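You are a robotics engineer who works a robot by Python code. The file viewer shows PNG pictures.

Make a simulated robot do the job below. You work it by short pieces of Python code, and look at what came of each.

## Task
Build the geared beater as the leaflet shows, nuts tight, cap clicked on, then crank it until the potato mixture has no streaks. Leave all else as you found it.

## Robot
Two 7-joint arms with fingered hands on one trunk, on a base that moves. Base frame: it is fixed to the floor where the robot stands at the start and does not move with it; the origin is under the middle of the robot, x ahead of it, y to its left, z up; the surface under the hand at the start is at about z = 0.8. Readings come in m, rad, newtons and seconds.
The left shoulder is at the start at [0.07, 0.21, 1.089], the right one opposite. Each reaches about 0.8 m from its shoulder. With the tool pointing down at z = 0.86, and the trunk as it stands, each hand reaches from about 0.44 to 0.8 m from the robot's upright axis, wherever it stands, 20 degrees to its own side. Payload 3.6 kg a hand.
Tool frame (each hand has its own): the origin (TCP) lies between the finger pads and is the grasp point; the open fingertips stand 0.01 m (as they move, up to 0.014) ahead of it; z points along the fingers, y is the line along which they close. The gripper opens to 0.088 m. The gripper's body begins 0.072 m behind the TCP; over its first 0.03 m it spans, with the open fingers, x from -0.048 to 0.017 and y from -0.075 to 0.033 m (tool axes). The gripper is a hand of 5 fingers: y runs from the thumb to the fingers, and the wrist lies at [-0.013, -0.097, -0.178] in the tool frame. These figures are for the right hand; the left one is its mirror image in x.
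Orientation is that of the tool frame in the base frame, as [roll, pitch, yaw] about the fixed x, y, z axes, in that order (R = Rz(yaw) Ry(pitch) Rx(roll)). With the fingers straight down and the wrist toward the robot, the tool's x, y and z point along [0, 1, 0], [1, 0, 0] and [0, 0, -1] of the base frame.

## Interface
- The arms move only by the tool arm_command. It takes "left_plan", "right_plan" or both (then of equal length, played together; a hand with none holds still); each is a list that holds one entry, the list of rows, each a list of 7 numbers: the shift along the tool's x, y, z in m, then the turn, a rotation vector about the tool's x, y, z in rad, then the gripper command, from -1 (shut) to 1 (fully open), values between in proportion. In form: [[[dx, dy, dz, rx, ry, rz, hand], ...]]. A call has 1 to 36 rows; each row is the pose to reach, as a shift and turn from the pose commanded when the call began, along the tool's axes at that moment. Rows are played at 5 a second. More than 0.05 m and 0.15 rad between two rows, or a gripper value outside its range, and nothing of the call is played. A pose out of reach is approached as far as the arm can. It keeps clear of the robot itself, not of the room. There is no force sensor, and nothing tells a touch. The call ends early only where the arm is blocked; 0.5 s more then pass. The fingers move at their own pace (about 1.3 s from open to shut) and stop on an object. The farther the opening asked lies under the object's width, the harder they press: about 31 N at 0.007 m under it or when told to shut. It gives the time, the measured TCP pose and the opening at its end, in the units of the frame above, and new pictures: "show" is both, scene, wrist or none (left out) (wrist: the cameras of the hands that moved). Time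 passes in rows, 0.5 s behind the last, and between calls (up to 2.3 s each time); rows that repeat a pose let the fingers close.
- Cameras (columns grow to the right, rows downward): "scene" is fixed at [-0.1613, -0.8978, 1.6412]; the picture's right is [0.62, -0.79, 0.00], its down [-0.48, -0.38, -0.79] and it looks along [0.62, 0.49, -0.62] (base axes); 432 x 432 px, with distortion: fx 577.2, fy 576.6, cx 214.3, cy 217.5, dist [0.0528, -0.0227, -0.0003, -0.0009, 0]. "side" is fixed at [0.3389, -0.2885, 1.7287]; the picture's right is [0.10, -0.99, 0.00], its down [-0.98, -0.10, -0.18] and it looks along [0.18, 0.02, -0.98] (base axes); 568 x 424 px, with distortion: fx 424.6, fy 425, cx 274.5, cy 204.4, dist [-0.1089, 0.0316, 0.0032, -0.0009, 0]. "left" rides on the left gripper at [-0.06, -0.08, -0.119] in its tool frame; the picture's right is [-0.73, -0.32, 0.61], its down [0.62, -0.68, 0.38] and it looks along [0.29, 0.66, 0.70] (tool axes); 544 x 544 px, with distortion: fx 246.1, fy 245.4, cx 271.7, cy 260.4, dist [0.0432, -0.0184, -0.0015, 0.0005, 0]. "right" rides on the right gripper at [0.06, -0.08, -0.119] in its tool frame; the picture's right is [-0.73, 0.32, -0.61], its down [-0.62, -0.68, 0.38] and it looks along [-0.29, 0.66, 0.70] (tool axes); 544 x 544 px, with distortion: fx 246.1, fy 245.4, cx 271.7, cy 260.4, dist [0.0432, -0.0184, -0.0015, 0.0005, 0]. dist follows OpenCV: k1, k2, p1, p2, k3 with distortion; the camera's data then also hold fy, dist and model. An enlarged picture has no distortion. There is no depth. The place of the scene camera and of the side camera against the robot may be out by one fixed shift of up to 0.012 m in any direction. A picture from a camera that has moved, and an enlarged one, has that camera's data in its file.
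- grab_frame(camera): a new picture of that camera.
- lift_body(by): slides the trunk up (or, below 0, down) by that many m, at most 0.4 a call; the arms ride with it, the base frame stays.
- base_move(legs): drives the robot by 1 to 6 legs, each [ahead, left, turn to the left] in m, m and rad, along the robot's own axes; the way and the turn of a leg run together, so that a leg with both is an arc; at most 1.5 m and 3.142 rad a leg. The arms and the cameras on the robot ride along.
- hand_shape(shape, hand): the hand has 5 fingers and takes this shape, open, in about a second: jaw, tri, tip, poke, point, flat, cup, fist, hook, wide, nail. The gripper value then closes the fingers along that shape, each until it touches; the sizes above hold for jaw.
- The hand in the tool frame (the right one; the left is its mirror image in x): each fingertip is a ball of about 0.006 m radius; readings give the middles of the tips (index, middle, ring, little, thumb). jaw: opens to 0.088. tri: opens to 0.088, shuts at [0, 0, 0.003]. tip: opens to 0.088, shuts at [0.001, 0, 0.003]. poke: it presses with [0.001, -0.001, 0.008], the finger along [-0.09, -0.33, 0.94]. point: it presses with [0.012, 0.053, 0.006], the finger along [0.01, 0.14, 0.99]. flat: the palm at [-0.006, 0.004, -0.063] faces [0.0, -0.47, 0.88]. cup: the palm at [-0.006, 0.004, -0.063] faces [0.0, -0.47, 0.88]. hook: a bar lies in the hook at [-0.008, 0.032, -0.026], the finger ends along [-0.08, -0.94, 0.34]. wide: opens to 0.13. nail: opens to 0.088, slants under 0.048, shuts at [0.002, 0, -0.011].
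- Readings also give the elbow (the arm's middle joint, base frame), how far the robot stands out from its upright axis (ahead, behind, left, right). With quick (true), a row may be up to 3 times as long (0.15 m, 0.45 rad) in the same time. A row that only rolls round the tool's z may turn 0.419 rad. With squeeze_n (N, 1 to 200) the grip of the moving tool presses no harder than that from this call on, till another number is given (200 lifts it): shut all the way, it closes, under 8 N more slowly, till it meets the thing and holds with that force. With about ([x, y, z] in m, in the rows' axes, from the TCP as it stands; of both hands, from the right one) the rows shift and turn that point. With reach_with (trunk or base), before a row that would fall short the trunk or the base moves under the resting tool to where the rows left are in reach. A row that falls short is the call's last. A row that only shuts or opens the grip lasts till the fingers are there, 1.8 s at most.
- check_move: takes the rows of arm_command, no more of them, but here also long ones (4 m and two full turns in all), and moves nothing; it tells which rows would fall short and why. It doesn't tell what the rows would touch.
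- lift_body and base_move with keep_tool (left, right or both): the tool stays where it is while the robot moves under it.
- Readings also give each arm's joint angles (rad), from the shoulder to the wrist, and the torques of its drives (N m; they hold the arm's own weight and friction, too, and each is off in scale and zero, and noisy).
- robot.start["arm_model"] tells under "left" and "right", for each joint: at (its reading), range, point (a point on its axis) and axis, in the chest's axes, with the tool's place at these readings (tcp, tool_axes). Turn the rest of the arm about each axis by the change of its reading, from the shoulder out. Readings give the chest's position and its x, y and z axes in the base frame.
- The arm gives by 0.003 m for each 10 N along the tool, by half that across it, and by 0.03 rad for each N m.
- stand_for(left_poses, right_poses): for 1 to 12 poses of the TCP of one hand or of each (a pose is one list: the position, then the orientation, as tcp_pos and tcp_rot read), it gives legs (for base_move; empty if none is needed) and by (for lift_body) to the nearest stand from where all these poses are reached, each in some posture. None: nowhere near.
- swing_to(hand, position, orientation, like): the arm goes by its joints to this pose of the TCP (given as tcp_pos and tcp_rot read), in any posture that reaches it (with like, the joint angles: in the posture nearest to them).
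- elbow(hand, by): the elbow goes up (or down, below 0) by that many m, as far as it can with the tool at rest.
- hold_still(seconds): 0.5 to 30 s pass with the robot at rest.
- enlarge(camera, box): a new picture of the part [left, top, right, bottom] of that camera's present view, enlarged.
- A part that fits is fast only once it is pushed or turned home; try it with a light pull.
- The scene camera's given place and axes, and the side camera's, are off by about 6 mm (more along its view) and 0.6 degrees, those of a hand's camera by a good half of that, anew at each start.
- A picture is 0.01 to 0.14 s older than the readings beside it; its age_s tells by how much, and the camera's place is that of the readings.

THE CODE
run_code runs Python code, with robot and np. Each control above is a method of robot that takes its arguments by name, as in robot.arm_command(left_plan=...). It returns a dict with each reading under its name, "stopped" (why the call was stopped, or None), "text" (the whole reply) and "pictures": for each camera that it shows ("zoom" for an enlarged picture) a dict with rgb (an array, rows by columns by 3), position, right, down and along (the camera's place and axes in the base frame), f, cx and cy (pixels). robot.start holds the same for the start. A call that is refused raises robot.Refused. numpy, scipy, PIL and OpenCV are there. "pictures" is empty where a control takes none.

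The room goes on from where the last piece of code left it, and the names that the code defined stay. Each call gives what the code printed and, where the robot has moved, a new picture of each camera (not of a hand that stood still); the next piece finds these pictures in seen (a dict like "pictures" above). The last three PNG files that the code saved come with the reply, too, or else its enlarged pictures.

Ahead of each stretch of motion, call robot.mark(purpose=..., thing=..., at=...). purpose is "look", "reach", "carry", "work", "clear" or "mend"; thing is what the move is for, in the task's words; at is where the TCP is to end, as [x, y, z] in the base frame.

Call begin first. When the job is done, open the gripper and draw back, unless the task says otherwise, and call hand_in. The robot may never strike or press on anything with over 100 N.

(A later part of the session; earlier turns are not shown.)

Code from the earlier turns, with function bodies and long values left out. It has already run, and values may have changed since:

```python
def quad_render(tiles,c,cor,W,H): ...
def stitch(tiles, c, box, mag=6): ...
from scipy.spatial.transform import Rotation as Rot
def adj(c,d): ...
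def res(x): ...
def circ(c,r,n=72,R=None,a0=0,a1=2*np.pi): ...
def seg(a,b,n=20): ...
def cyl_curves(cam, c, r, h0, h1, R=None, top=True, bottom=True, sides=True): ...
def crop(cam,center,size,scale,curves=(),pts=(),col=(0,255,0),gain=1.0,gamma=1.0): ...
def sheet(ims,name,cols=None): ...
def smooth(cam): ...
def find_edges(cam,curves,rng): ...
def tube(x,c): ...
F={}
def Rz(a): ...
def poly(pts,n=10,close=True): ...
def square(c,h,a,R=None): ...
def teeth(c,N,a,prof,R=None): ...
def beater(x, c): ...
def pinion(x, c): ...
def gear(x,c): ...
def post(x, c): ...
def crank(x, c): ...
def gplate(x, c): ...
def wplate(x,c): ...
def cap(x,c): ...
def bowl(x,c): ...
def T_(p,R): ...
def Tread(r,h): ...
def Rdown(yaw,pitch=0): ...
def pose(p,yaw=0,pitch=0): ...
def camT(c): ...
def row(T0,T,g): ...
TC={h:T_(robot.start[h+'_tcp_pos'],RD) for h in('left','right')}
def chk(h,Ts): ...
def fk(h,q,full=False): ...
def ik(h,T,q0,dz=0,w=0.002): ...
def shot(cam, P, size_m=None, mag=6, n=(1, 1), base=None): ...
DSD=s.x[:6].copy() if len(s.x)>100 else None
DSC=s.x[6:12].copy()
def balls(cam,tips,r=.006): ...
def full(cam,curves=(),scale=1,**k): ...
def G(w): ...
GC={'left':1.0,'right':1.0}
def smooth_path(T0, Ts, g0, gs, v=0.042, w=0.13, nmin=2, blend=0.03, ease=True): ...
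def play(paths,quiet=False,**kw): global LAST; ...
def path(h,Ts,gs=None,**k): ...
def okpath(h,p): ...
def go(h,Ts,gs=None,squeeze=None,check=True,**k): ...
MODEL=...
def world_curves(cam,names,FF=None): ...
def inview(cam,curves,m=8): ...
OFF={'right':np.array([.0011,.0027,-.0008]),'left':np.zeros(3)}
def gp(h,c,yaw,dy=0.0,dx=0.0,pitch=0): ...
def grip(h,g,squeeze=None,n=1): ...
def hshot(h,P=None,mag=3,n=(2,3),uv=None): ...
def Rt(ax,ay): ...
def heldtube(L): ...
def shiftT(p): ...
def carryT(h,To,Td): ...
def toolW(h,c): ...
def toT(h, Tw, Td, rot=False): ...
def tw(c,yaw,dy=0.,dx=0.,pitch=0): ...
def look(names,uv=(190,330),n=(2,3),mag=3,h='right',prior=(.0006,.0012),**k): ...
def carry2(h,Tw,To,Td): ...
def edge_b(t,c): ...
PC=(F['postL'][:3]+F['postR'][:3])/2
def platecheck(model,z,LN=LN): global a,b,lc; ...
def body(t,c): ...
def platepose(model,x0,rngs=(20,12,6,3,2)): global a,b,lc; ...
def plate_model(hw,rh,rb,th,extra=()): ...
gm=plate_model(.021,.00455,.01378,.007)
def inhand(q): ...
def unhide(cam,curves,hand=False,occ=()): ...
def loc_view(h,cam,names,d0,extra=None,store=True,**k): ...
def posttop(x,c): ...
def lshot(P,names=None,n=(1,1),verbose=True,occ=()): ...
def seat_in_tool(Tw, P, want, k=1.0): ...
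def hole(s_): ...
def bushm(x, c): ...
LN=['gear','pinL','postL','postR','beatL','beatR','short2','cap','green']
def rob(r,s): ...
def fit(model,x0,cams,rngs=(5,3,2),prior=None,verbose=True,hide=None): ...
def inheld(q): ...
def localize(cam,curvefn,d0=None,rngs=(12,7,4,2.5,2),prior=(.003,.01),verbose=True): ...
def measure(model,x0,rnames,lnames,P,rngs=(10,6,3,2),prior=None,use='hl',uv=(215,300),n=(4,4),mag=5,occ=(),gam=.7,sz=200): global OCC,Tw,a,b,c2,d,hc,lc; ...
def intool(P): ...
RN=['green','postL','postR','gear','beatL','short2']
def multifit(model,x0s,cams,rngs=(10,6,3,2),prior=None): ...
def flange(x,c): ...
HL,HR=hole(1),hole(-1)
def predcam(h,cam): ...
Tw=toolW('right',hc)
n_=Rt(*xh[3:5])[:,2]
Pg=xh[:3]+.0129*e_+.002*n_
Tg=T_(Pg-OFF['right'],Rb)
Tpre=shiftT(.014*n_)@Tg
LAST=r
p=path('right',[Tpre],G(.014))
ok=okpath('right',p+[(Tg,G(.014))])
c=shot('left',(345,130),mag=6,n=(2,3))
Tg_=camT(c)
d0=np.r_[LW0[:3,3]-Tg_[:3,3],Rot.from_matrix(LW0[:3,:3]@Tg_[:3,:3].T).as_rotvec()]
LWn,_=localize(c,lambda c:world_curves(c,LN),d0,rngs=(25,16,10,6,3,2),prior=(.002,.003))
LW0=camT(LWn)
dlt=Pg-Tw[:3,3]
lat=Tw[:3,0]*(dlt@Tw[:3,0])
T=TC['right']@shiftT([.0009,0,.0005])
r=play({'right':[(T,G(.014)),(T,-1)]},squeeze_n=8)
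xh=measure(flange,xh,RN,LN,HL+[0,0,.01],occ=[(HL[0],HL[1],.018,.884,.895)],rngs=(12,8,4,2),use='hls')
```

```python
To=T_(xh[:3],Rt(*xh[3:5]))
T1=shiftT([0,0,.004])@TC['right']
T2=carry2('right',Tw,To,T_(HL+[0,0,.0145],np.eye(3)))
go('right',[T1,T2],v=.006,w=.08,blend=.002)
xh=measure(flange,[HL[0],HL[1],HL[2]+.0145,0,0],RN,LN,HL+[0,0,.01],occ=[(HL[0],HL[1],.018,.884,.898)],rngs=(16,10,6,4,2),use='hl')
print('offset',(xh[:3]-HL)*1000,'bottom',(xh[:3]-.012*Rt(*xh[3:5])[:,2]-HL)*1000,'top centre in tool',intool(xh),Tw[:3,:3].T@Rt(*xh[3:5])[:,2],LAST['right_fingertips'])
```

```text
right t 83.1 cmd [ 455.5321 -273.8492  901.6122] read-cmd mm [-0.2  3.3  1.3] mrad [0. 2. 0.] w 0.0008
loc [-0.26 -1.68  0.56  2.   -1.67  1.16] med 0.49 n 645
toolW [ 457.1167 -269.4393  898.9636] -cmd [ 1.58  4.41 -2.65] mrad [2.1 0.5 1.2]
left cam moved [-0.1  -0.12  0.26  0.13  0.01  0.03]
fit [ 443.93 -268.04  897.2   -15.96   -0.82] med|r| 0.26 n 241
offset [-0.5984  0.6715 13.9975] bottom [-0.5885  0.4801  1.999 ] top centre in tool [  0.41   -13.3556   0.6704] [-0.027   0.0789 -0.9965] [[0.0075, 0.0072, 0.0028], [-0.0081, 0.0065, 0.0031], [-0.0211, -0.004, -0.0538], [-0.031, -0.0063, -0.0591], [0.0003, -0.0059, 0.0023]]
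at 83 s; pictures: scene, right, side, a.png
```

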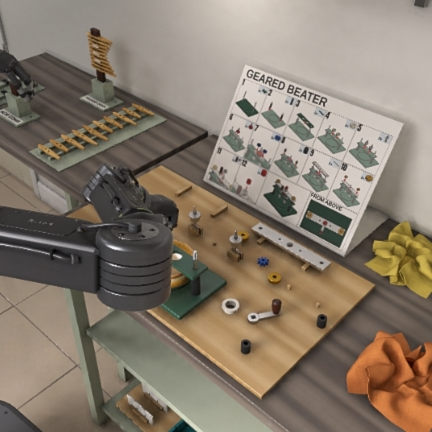

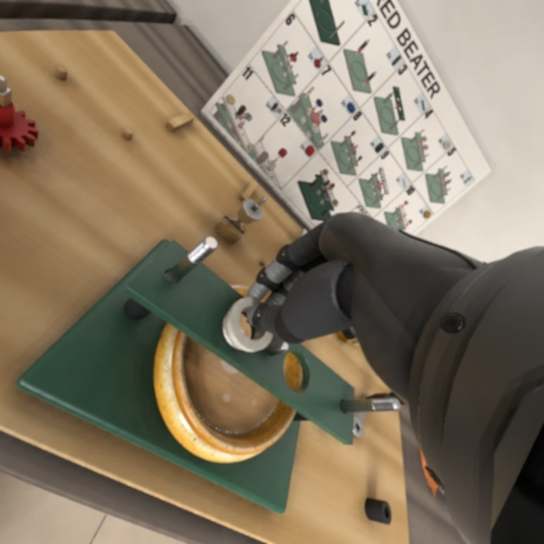

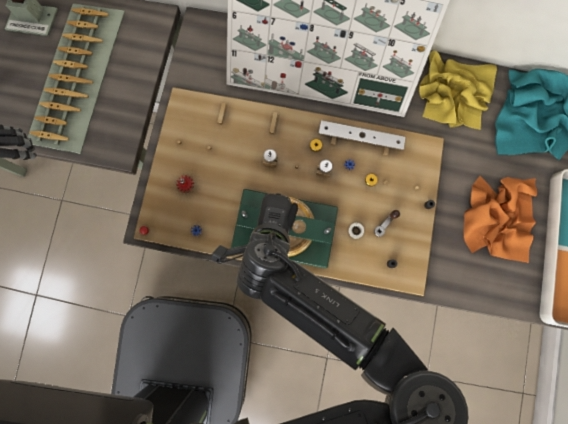

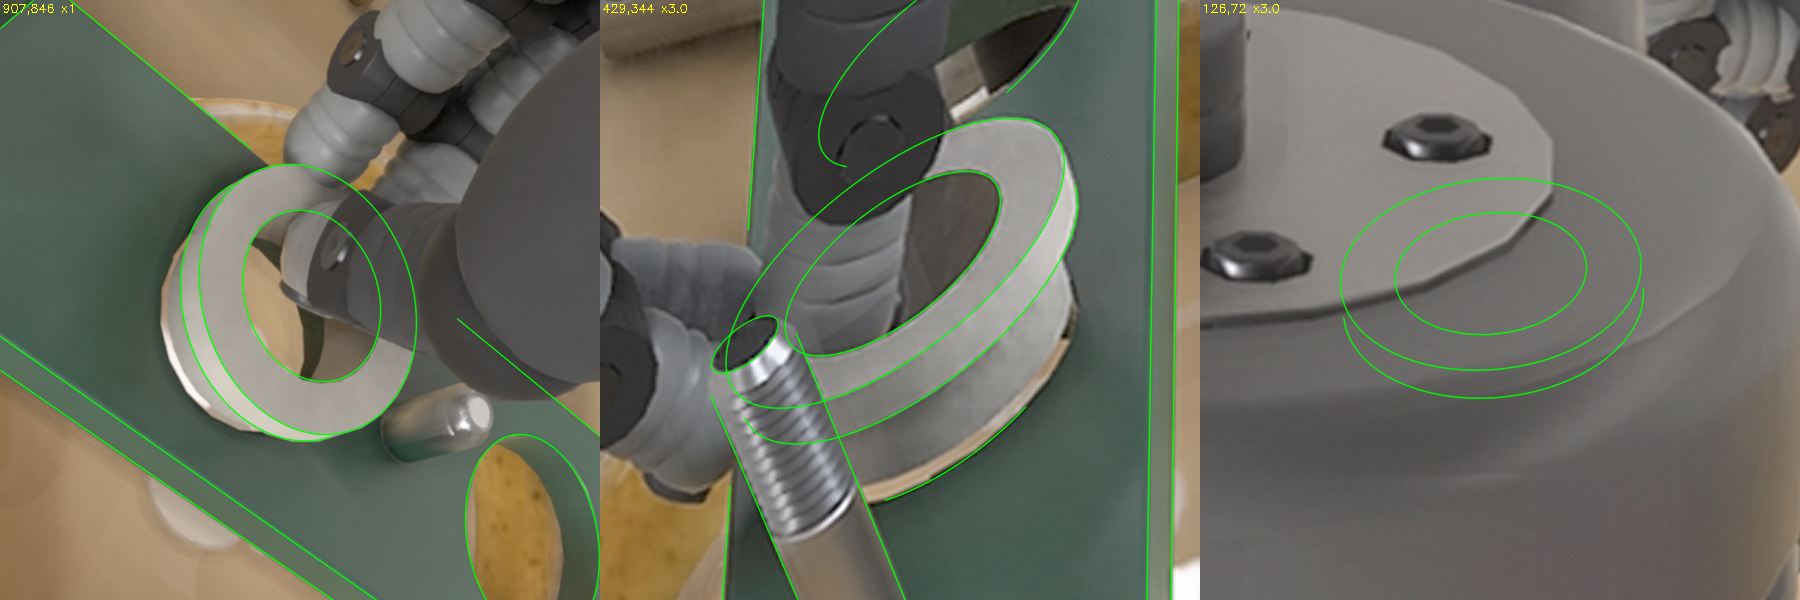

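```python
T0=TC['right'].copy()
play({'right':[(shiftT([.0003,-.0003,z])@T0,-1) for z in(-.0008,-.002,-.0035,-.005,-.0062,-.007)]})
xh=measure(flange,[HL[0],HL[1],HL[2]+.0075,0,0],RN,LN,HL+[0,0,.01],occ=[(HL[0],HL[1],.018,.884,.892)],rngs=(12,8,4,2),use='hl')
print('offset',(xh[:3]-HL)*1000,'bottom',(xh[:3]-.012*Rt(*xh[3:5])[:,2]-HL)*1000,'top centre in tool',intool(xh),Tw[:3,:3].T@Rt(*xh[3:5])[:,2])
```

```text
right t 84.6 cmd [ 455.8321 -274.1492  894.6122] read-cmd mm [-1.   3.5  2.6] mrad [0. 2. 0.] w 0.0008
loc [ 0.44 -0.82 -0.71  1.79 -2.39  1.44] med 0.5 n 582
toolW [ 457.4302 -268.6843  892.0684] -cmd [ 1.6   5.46 -2.54] mrad [ 1.9 -0.2  1.5]
left cam moved [-0.22 -0.    0.26  0.05 -0.16  0.21]
fit [ 444.09 -267.9   890.21   -3.63   -2.45] med|r| 0.31 n 241
offset [-0.4349  0.8108  7.0057] bottom [-0.4055  0.7672 -4.9942] top centre in tool [ -0.2076 -13.4657   0.7752] [-0.0396  0.079  -0.9961]
at 85 s; pictures: scene, right, side, a.png
```

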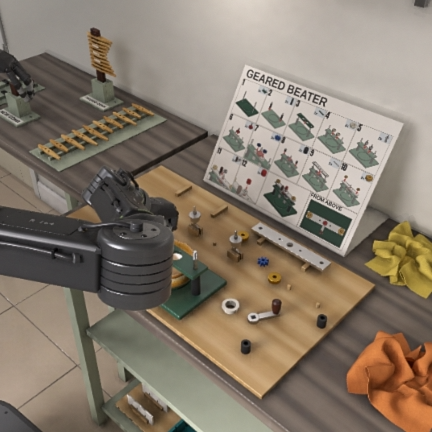

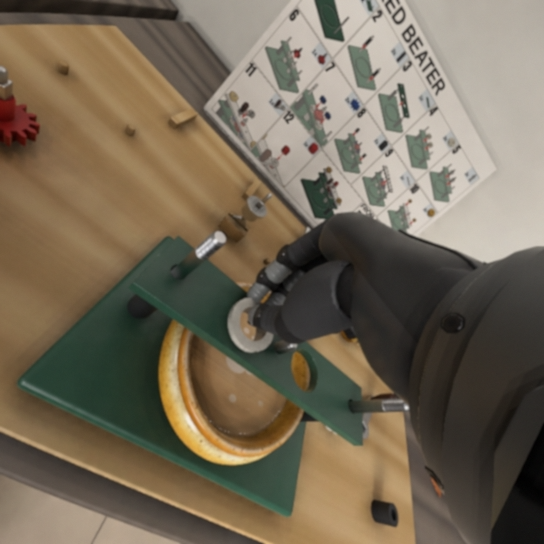

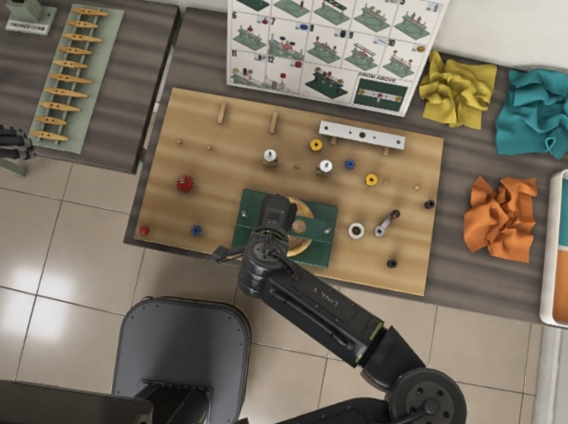

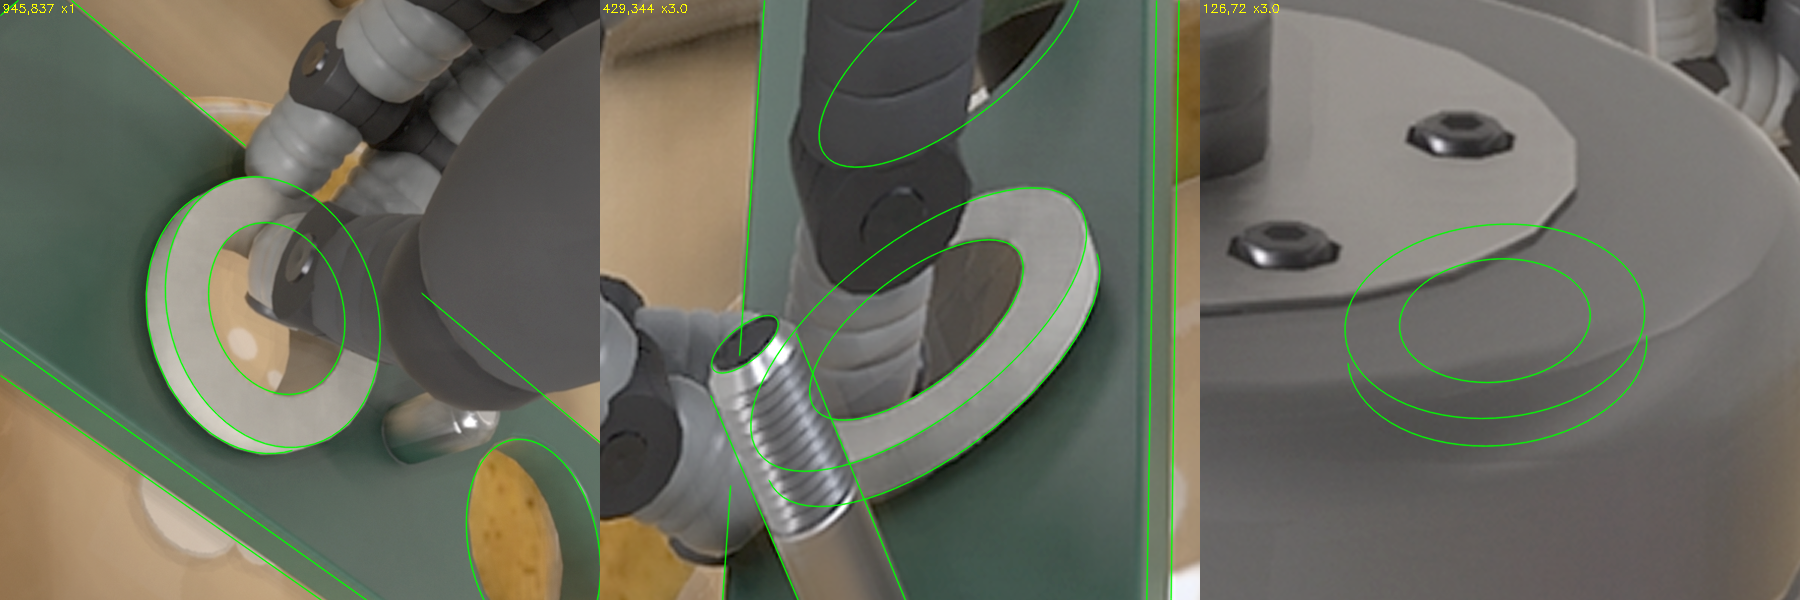

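```python
grip('right',G(.011))
xh=measure(flange,[HL[0],HL[1],HL[2]+.005,0,0],RN,LN,HL+[0,0,.01],occ=[(HL[0],HL[1],.018,.884,.892)],rngs=(12,8,4,2),use='hl')
print('offset',(xh[:3]-HL)*1000,'top centre in tool',intool(xh))
```

```text
right t 86.2 cmd [ 455.8321 -274.1492  894.6122] read-cmd mm [-1.   3.7  2.3] mrad [0. 2. 0.] w 0.0107
loc [ 0.62 -0.77 -0.81  1.41 -1.8   1.73] med 0.46 n 634
toolW [ 457.5539 -268.4484  891.6456] -cmd [ 1.72  5.7  -2.97] mrad [1.5 0.4 1.8]
left cam moved [-0.07 -0.05  0.35  0.19  0.1   0.08]
fit [ 443.76 -268.18  887.81   -0.85   -0.83] med|r| 0.31 n 265
offset [-0.765   0.53    4.6139] top centre in tool [ -0.668  -14.0366   2.7338]
at 86 s; pictures: scene, right, side, a.png
```

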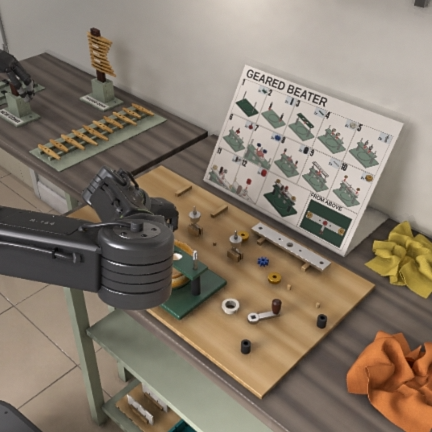

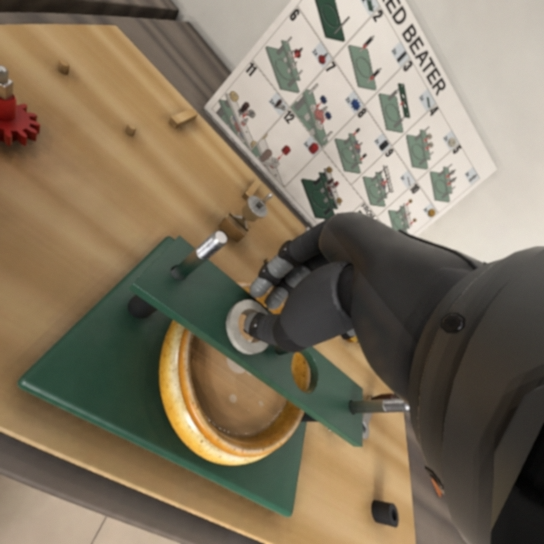

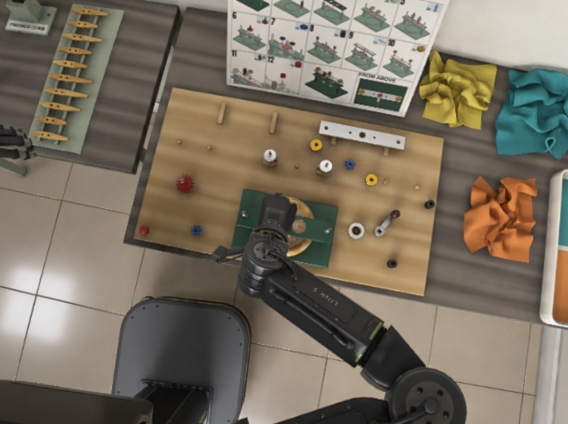

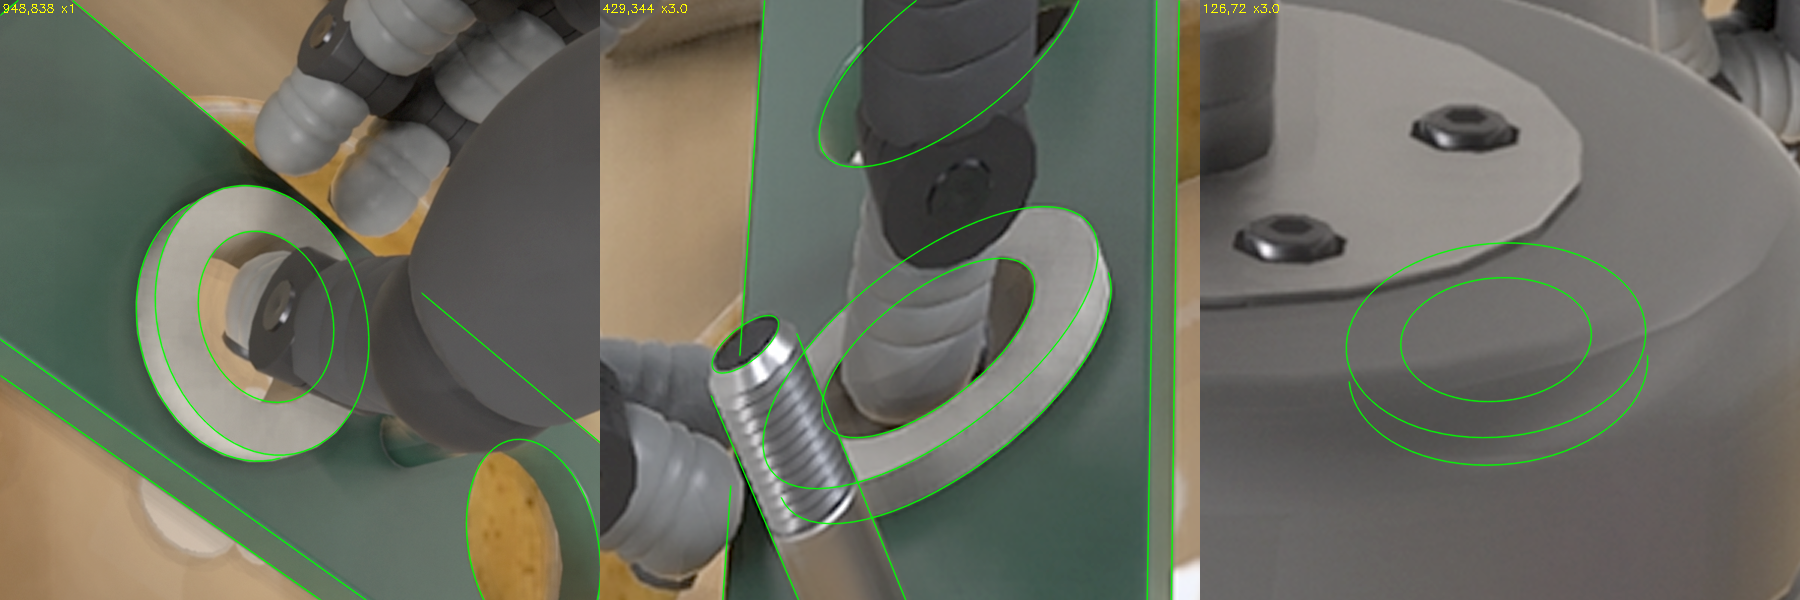

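```python
MODEL['bushL']=flange; F['bushL']=np.array([xh[0],xh[1],xh[2],0,0]); p0=TC['right'][:3,3].copy()
robot.mark(purpose='clear',thing='bush (left)',at=(p0+[0,0,.06]).tolist())
x=F['bushR']; OFF['right']=np.array([.0025,.0035,-.0025])
robot.mark(purpose='reach',thing='bush (right)',at=[x[0]+.013,x[1],.82])
go('right',[T_(p0+[0,0,.068],TC['right'][:3,:3]),gp('right',[x[0],x[1],.958],0,dy=-.0129),gp('right',[x[0],x[1],.838],0,dy=-.0129)],G(.0138),blend=.022)
c2,d,Tw=look(['bushR','postR','green','pinR','short2','grey'],uv=(190,280),n=(2,3))
print('bush in tool',intool(x))
b=adj(shot('side',PC,n=(2,1)),DSD); a=adj(shot('scene',PC,n=(2,2)),DSC); lc=lshot((360,110),LN,n=(2,3))
def both(x,c): return gm(np.r_[x[:3],0,0,x[3]],c)[:6]+gm(np.r_[x[:3],0,0,x[3]],c)[7:]+flange(np.r_[x[4:7],0,0],c)
xb=fit(both,np.r_[F['green'][:3],F['green'][5],F['bushL'][:3]],[a,b,lc],rngs=(3,2))
sheet([crop(lc,F['bushL'][:3],160,4,gamma=.7),crop(a,F['bushL'][:3],160,4,gamma=.7),crop(b,F['bushL'][:3],160,4,both(xb,b),gamma=.7)],'a.png')
```

```text
right t 89.0 cmd [ 463.1231 -453.7384  840.5   ] read-cmd mm [2.4 1.8 0.7] mrad [ 4. -2.  2.] w 0.0138
loc [-0.78  0.28 -0.59 -0.74  0.22  0.84] med 0.33 n 1052
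toolW [ 466.5427 -449.2435  836.1377] -cmd [ 3.42  4.49 -4.36] mrad [ 3.3 -1.4  3. ]
bush in tool [ -1.012  -13.8474  18.1133]
left cam moved [-0.44 -0.89 -0.08  0.53  0.26  0.1 ]
fit [ 442.06 -296.45  883.38  -85.75  443.9  -268.51  887.58] med|r| 0.34 n 1351
at 89 s; pictures: scene, right, side, a.png
```

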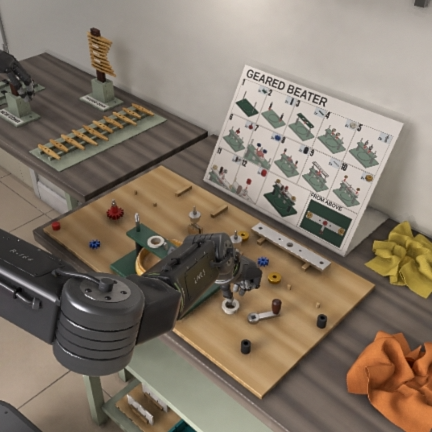

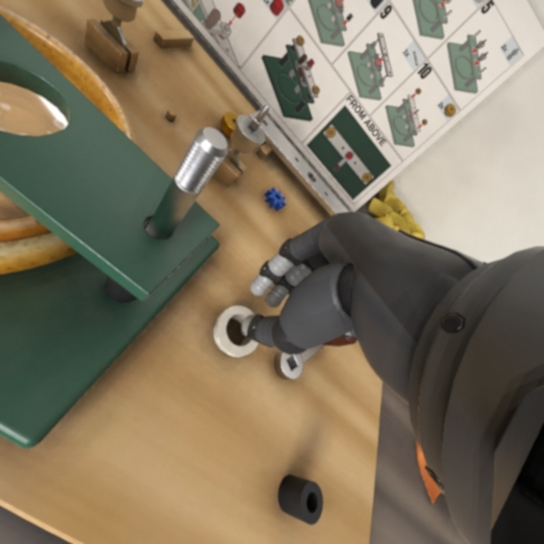

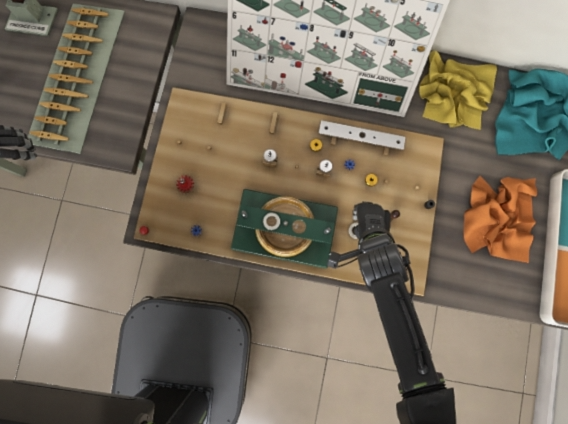

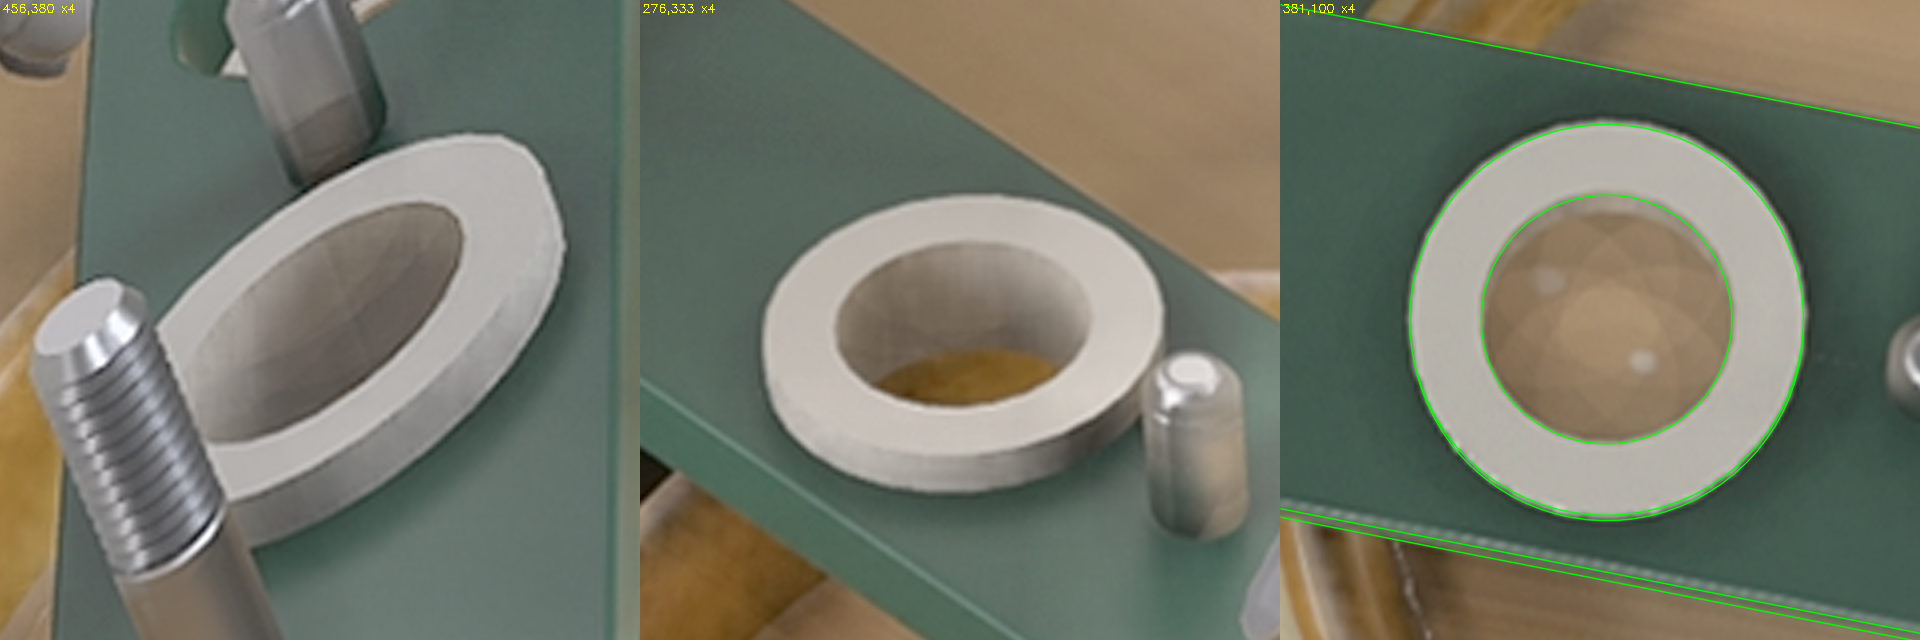

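```python
F['green'][:3]=xb[:3]; F['green'][5]=xb[3]; F['bushL'][:3]=xb[4:7]; HL,HR=hole(1),hole(-1)
go('right',seat_in_tool(Tw,x[:3],[0,-.0129,.0026],k=.7),v=.009)
c2,d,Tw=look(['bushR','postR','green','pinR','short2','grey'],uv=(190,280),n=(2,3))
print('bush in tool',intool(x))
a=adj(shot('scene',x[:3]),DSC); tips=(np.array(LAST['right_fingertips'])[[0,1,4]]@Tw[:3,:3].T+Tw[:3,3])
sheet([crop(c2,x[:3],250,2,world_curves(c2,['bushR'])+balls(c2,tips),gamma=.7),crop(a,x[:3],200,2.5,world_curves(a,['bushR'])+balls(a,tips),gamma=.7)],'a.png')
```

```text
right t 90.0 cmd [ 462.4769 -454.4134  824.9822] read-cmd mm [0.6 1.6 4.1] mrad [ 4. -2.  2.] w 0.0138
loc [ 1.07  0.31 -1.01 -0.63  0.05  0.02] med 0.36 n 1056
toolW [ 465.9615 -450.1652  823.6202] -cmd [ 3.48  4.25 -1.36] mrad [ 3.4 -1.5  2.2]
bush in tool [ -0.0627 -13.2472   5.5973]
at 90 s; pictures: scene, right, side, a.png
```

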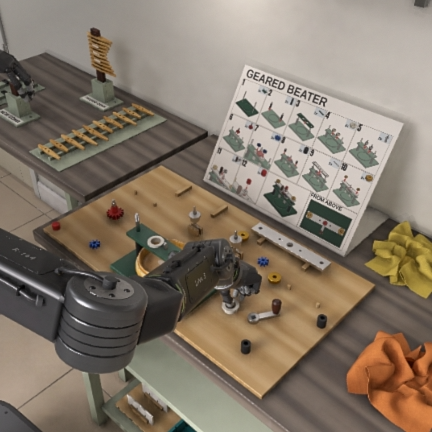

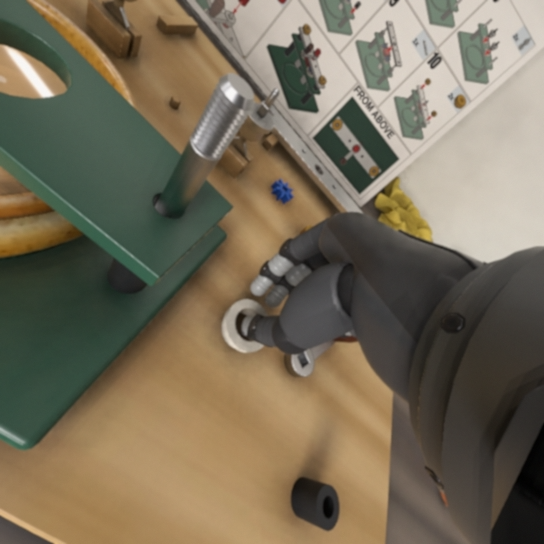

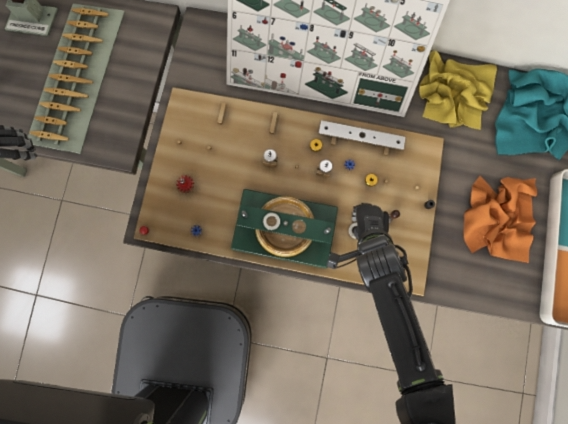

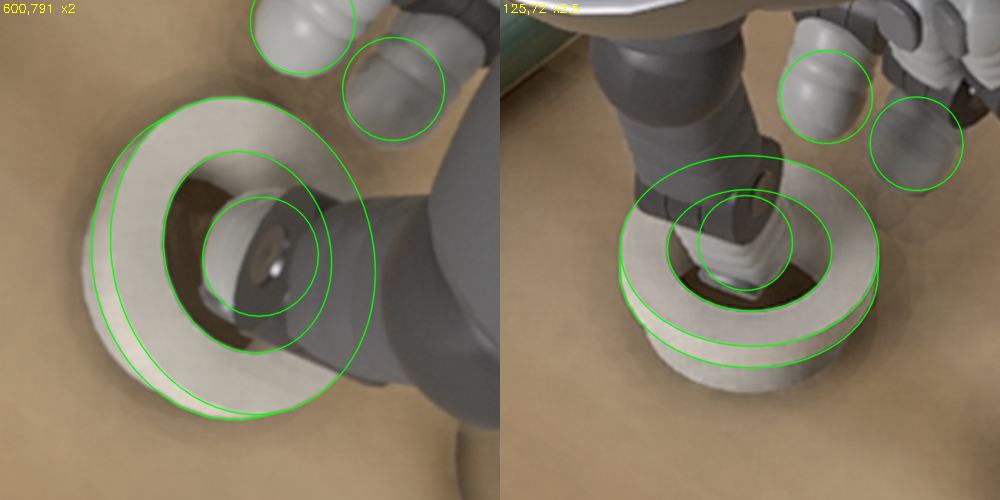

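```python
def settle_to(P,want,names,tolz=.0008,tolxy=.0012,tries=2,**k):
    global c2,d,Tw
    for i in range(tries):
        e=(np.linalg.inv(Tw)@np.r_[P,1])[:3]-want
        if abs(e[2])<tolz and np.hypot(*e[:2])<tolxy: return True
        T=seat_in_tool(Tw,P,want,k=.7)
        play({'right':[(shiftT((T[:3,3]-TC['right'][:3,3])*.6)@TC['right'],GC['right']),(T,GC['right'])]})
        c2,d,Tw=look(names,**k); print('in tool',intool(P))
    e=(np.linalg.inv(Tw)@np.r_[P,1])[:3]-want
    return abs(e[2])<tolz and np.hypot(*e[:2])<tolxy
NB=['bushR','postR','green','pinR','short2','grey']
ok=settle_to(x[:3],np.array([0,-.0129,.0023]),NB,uv=(190,280),n=(2,3)); assert ok
r=grip('right',-1,squeeze=8); print(r['right_fingertips'])
c2,d,Tw=look(NB[1:],uv=(190,280),n=(2,3)); c2['hand']=True; a=adj(shot('scene',x[:3]),DSC)
xh=fit(flange,np.r_[x[:3],0,0],[c2,a],rngs=(8,5,3,2)); print(intool(xh))
sheet([crop(c2,x[:3],250,2,flange(xh,c2),gamma=.7),crop(a,x[:3],200,2.5,flange(xh,a),gamma=.7)],'a.png')
```

```text
right t 90.6 cmd [ 462.2375 -454.45    821.6842] read-cmd mm [0.1 1.7 3.1] mrad [ 4. -2.  2.] w 0.0138
loc [ 0.84  0.35 -0.71 -1.68  0.52  0.63] med 0.36 n 1009
toolW [ 464.9065 -450.2137  819.6474] -cmd [ 2.67  4.24 -2.04] mrad [ 2.3 -1.1  2.8]
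in tool [  0.0059 -12.1852   1.6322]
right t 92.0 cmd [ 462.2375 -454.45    821.6842] read-cmd mm [-0.3  1.7  3. ] mrad [ 4. -2.  2.] w 0.0
[[0.0077, 0.0075, 0.0042], [-0.0082, 0.0061, 0.0041], [-0.0209, -0.0067, -0.0494], [-0.0295, -0.0069, -0.0534], [-0.0001, -0.0053, 0.0026]]
loc [ 1.    0.41 -0.68 -1.46  0.71 -0.1 ] med 0.38 n 896
toolW [ 464.6026 -450.1888  819.549 ] -cmd [ 2.37  4.26 -2.14] mrad [ 2.5 -0.9  2.1]
fit [ 451.18 -449.15  819.31    6.26  108.48] med|r| 0.16 n 243
[  1.0681 -13.416    0.2335]
at 92 s; pictures: scene, right, side, a.png
```

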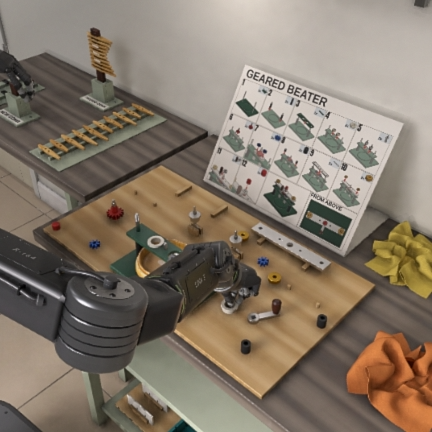

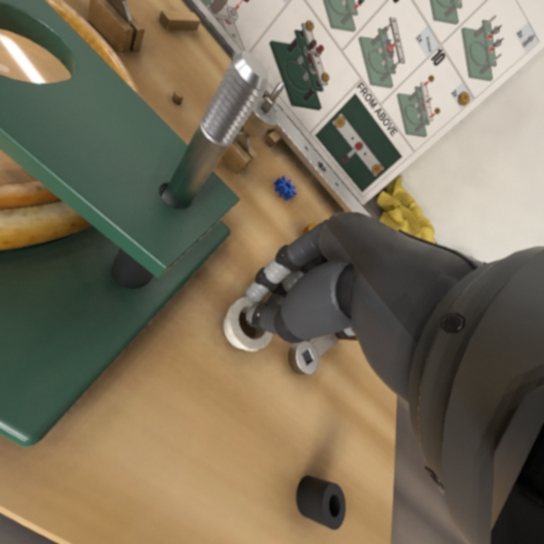

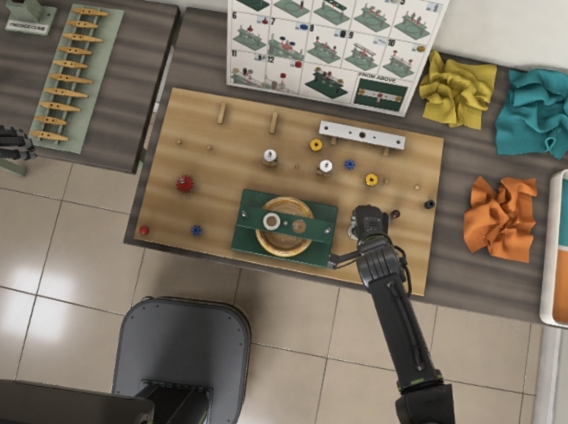

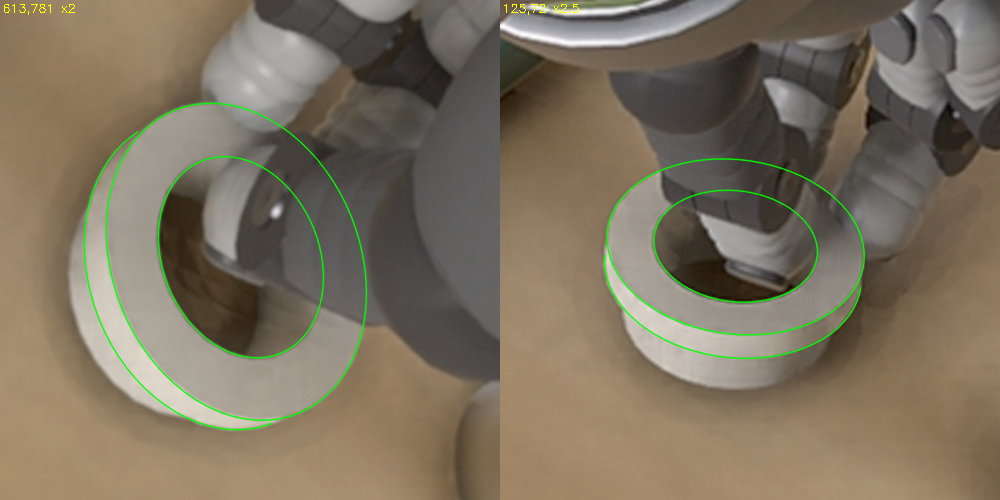

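```python
robot.mark(purpose='carry',thing='bush (right)',at=[HR[0]+.013,HR[1],.892])
Tin=np.linalg.inv(Tw)@T_(xh[:3],Rt(*xh[3:5]))
go('right',shiftT([0,0,.03])@TC['right'],v=.018)
c2,d,Tw=look(NB[1:],uv=(190,280),n=(2,3)); c2['hand']=True; 
def x_of(T):
    n=T[:3,2]*np.sign(T[2,2]); ax=np.cross([0,0,1.],n); ang=np.arcsin(np.linalg.norm(ax)); ax=ax/(np.linalg.norm(ax)+1e-12)*ang; return np.r_[T[:3,3],ax[:2]]
x0=x_of(Tw@Tin); a=adj(shot('scene',x0[:3]),DSC)
xh=fit(flange,x0,[c2,a],rngs=(8,5,3,2)); print(intool(xh),LAST['right_fingertips'])
sheet([crop(c2,xh[:3],250,2,flange(xh,c2),gamma=.7),crop(a,xh[:3],200,2.5,flange(xh,a),gamma=.7)],'a.png')
```

```text
right t 92.9 cmd [ 462.2375 -454.45    851.6842] read-cmd mm [-1.4  1.9  1.7] mrad [ 4. -2.  2.] w 0.0
loc [ 0.78 -0.27 -0.83 -1.32 -0.19  0.04] med 0.35 n 947
toolW [ 463.4088 -450.6379  848.17  ] -cmd [ 1.17  3.81 -3.51] mrad [ 2.7 -1.8  2.2]
fit [ 449.4  -449.26  847.2   -17.9    69.07] med|r| 0.24 n 248
[  1.4115 -14.0078   0.9462] [[0.0079, 0.0061, 0.0031], [-0.0065, 0.0048, 0.0031], [-0.0211, -0.005, -0.054], [-0.0308, -0.006, -0.0579], [0.0004, -0.0055, 0.0036]]
at 93 s; pictures: scene, right, side, a.png
```

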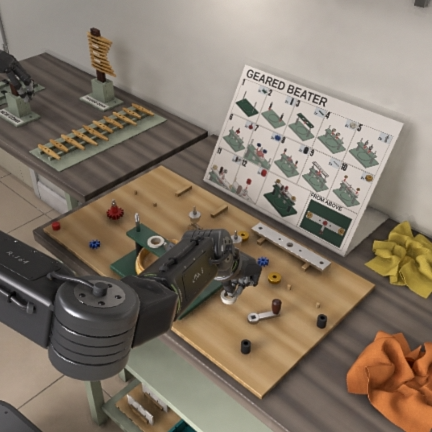

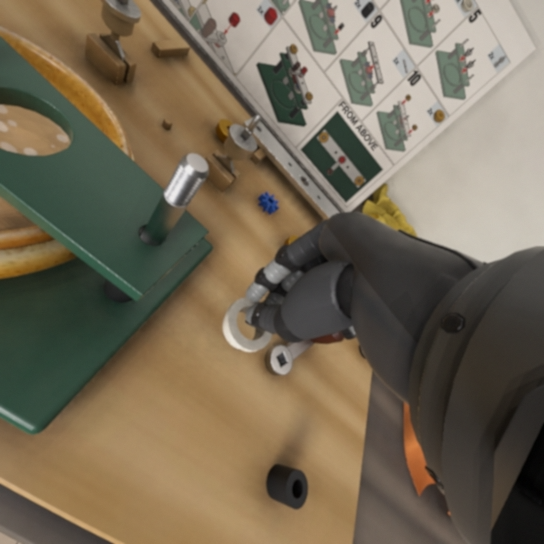

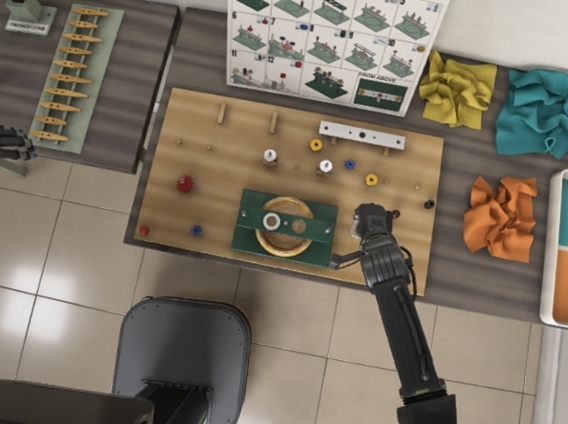

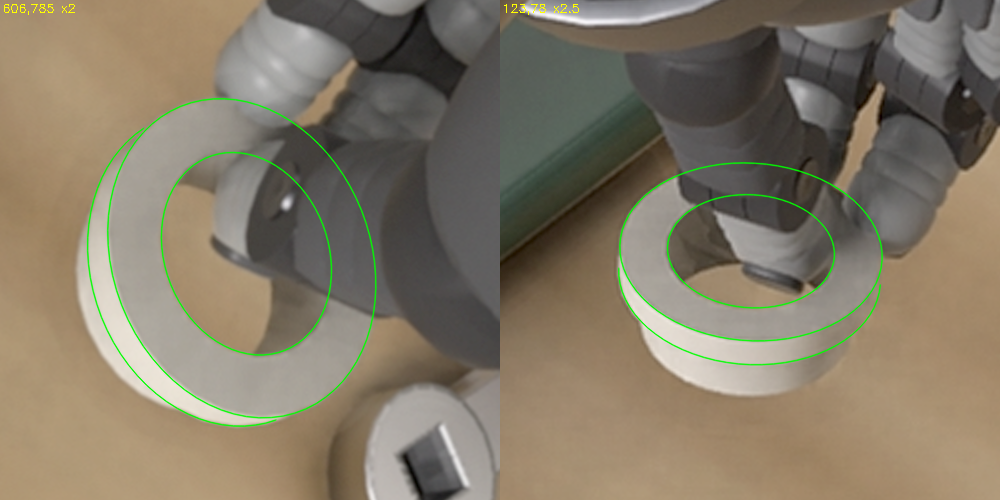

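```python
To=T_(xh[:3],Rt(*xh[3:5]))
T=carry2('right',Tw,To,T_(HR+[0,0,.022],np.eye(3))); p0=TC['right'][:3,3].copy()
go('right',[T_([p0[0],p0[1],.962],TC['right'][:3,:3]),T_([T[0,3],T[1,3],.962],T[:3,:3]),T],blend=.022,v=.036)
Tin=np.linalg.inv(Tw)@To
RN=['green','postL','postR','bushL','beatL','gear','short2']; LN=['gear','pinL','postL','postR','beatL','beatR','short2','cap','bushL']
xh=measure(flange,lambda Tw:x_of(Tw@Tin),RN,LN,HR+[0,0,.015],occ=[(HR[0],HR[1],.018,.892,.906)],rngs=(12,8,4,2),use='hl')
print('offset',(xh[:3]-HR)*1000,'bottom',(xh[:3]-.012*Rt(*xh[3:5])[:,2]-HR)*1000,'top centre in tool',intool(xh),LAST['right_fingertips'])
```

```text
right t 95.3 cmd [ 452.4445 -329.0713  910.8024] read-cmd mm [-0.8  3.1  2.3] mrad [3. 1. 6.] w 0.0
loc [ 1.55  0.34 -1.17  0.14  0.1  -0.44] med 0.42 n 681
toolW [ 454.9104 -323.2841  907.4082] -cmd [ 2.47  5.79 -3.39] mrad [3.2 1.6 5.2]
left cam moved [-0.44 -0.41  0.01  0.37  0.37  0.26]
fit [ 441.15 -322.06  905.43    0.32   -4.36] med|r| 0.22 n 241
offset [ 1.4434  1.7923 22.0489] bottom [ 1.4957  1.7961 10.049 ] top centre in tool [  1.2627 -13.8578   1.0733] [[0.0079, 0.0061, 0.0031], [-0.0065, 0.0048, 0.0031], [-0.0211, -0.004, -0.0551], [-0.0308, -0.0052, -0.0593], [0.0004, -0.0055, 0.0036]]
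at 95 s; pictures: scene, right, side, a.png
```

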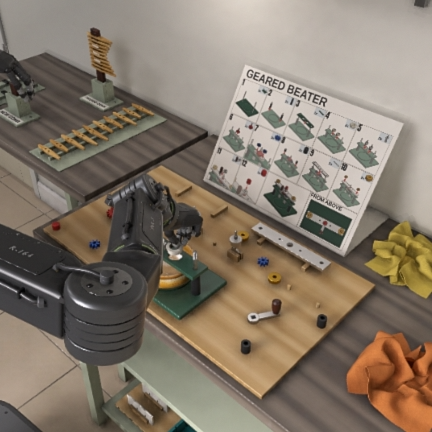

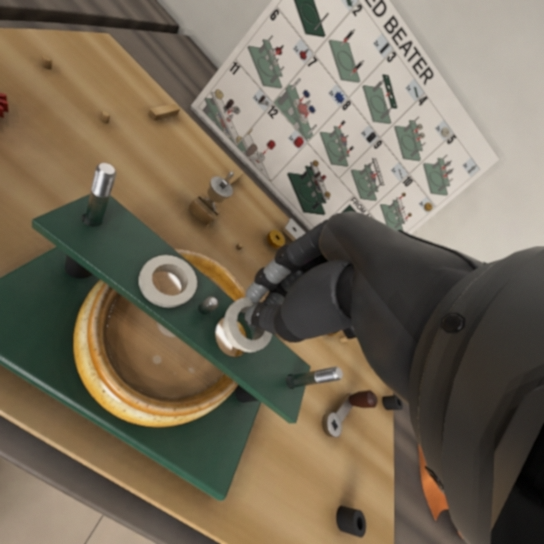

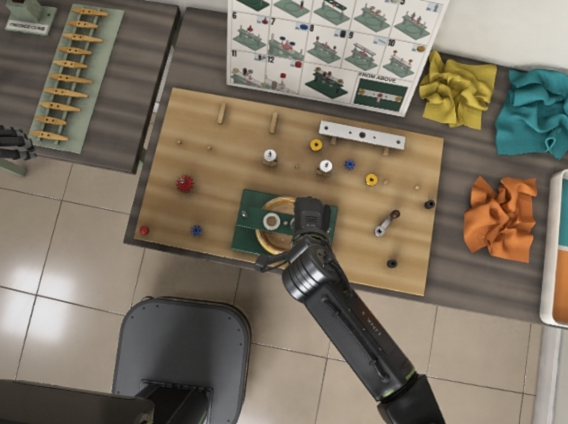

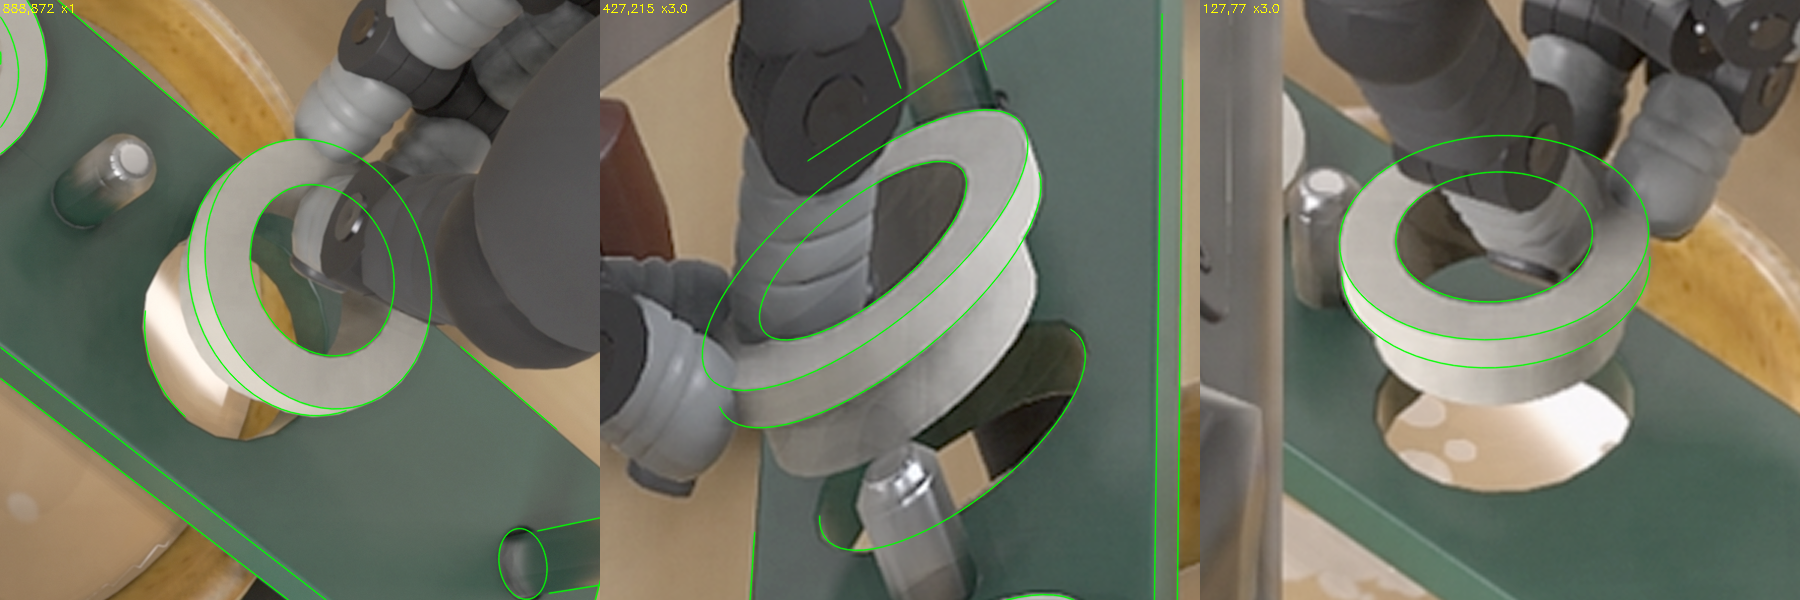

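```python
def nudge(dx,dy,dz,g=None,n=None):
    T0=TC['right'].copy(); n=n or max(2,int(np.ceil(abs(dz)/.003))+1); g=GC['right'] if g is None else g
    u=np.arange(1,n+1)/n; uz=u*u*(3-2*u); ul=np.minimum(1,u*1.8)
    return play({'right':[(shiftT([dx*l,dy*l,dz*z])@T0,g) for l,z in zip(ul,uz)]})
e=xh[:3]-HR
nudge(-e[0]*.6,-e[1]*.55,.0138-e[2])
xh=measure(flange,lambda Tw:x_of(Tw@Tin),RN,LN,HR+[0,0,.01],occ=[(HR[0],HR[1],.018,.884,.898)],rngs=(8,4,2),use='hls')
print('offset',(xh[:3]-HR)*1000,'bottom',(xh[:3]-.012*Rt(*xh[3:5])[:,2]-HR)*1000)
```

```text
right t 96.3 cmd [ 451.5785 -330.057   902.5536] read-cmd mm [-0.9  2.7  1. ] mrad [3. 1. 5.] w 0.0
loc [-0.28 -0.09 -0.25  0.24  0.53 -0.28] med 0.41 n 668
toolW [ 452.1415 -325.0809  898.7861] -cmd [ 0.56  4.98 -3.77] mrad [3.3 2.  4.3]
left cam moved [-0.48 -0.5   0.01  0.4   0.43  0.15]
fit [ 438.37 -323.82  896.85    0.89   -4.49] med|r| 0.21 n 404
offset [-1.3397  0.0314 13.4692] bottom [-1.2859  0.0421  1.4693]
at 96 s; pictures: scene, right, side, a.png
```

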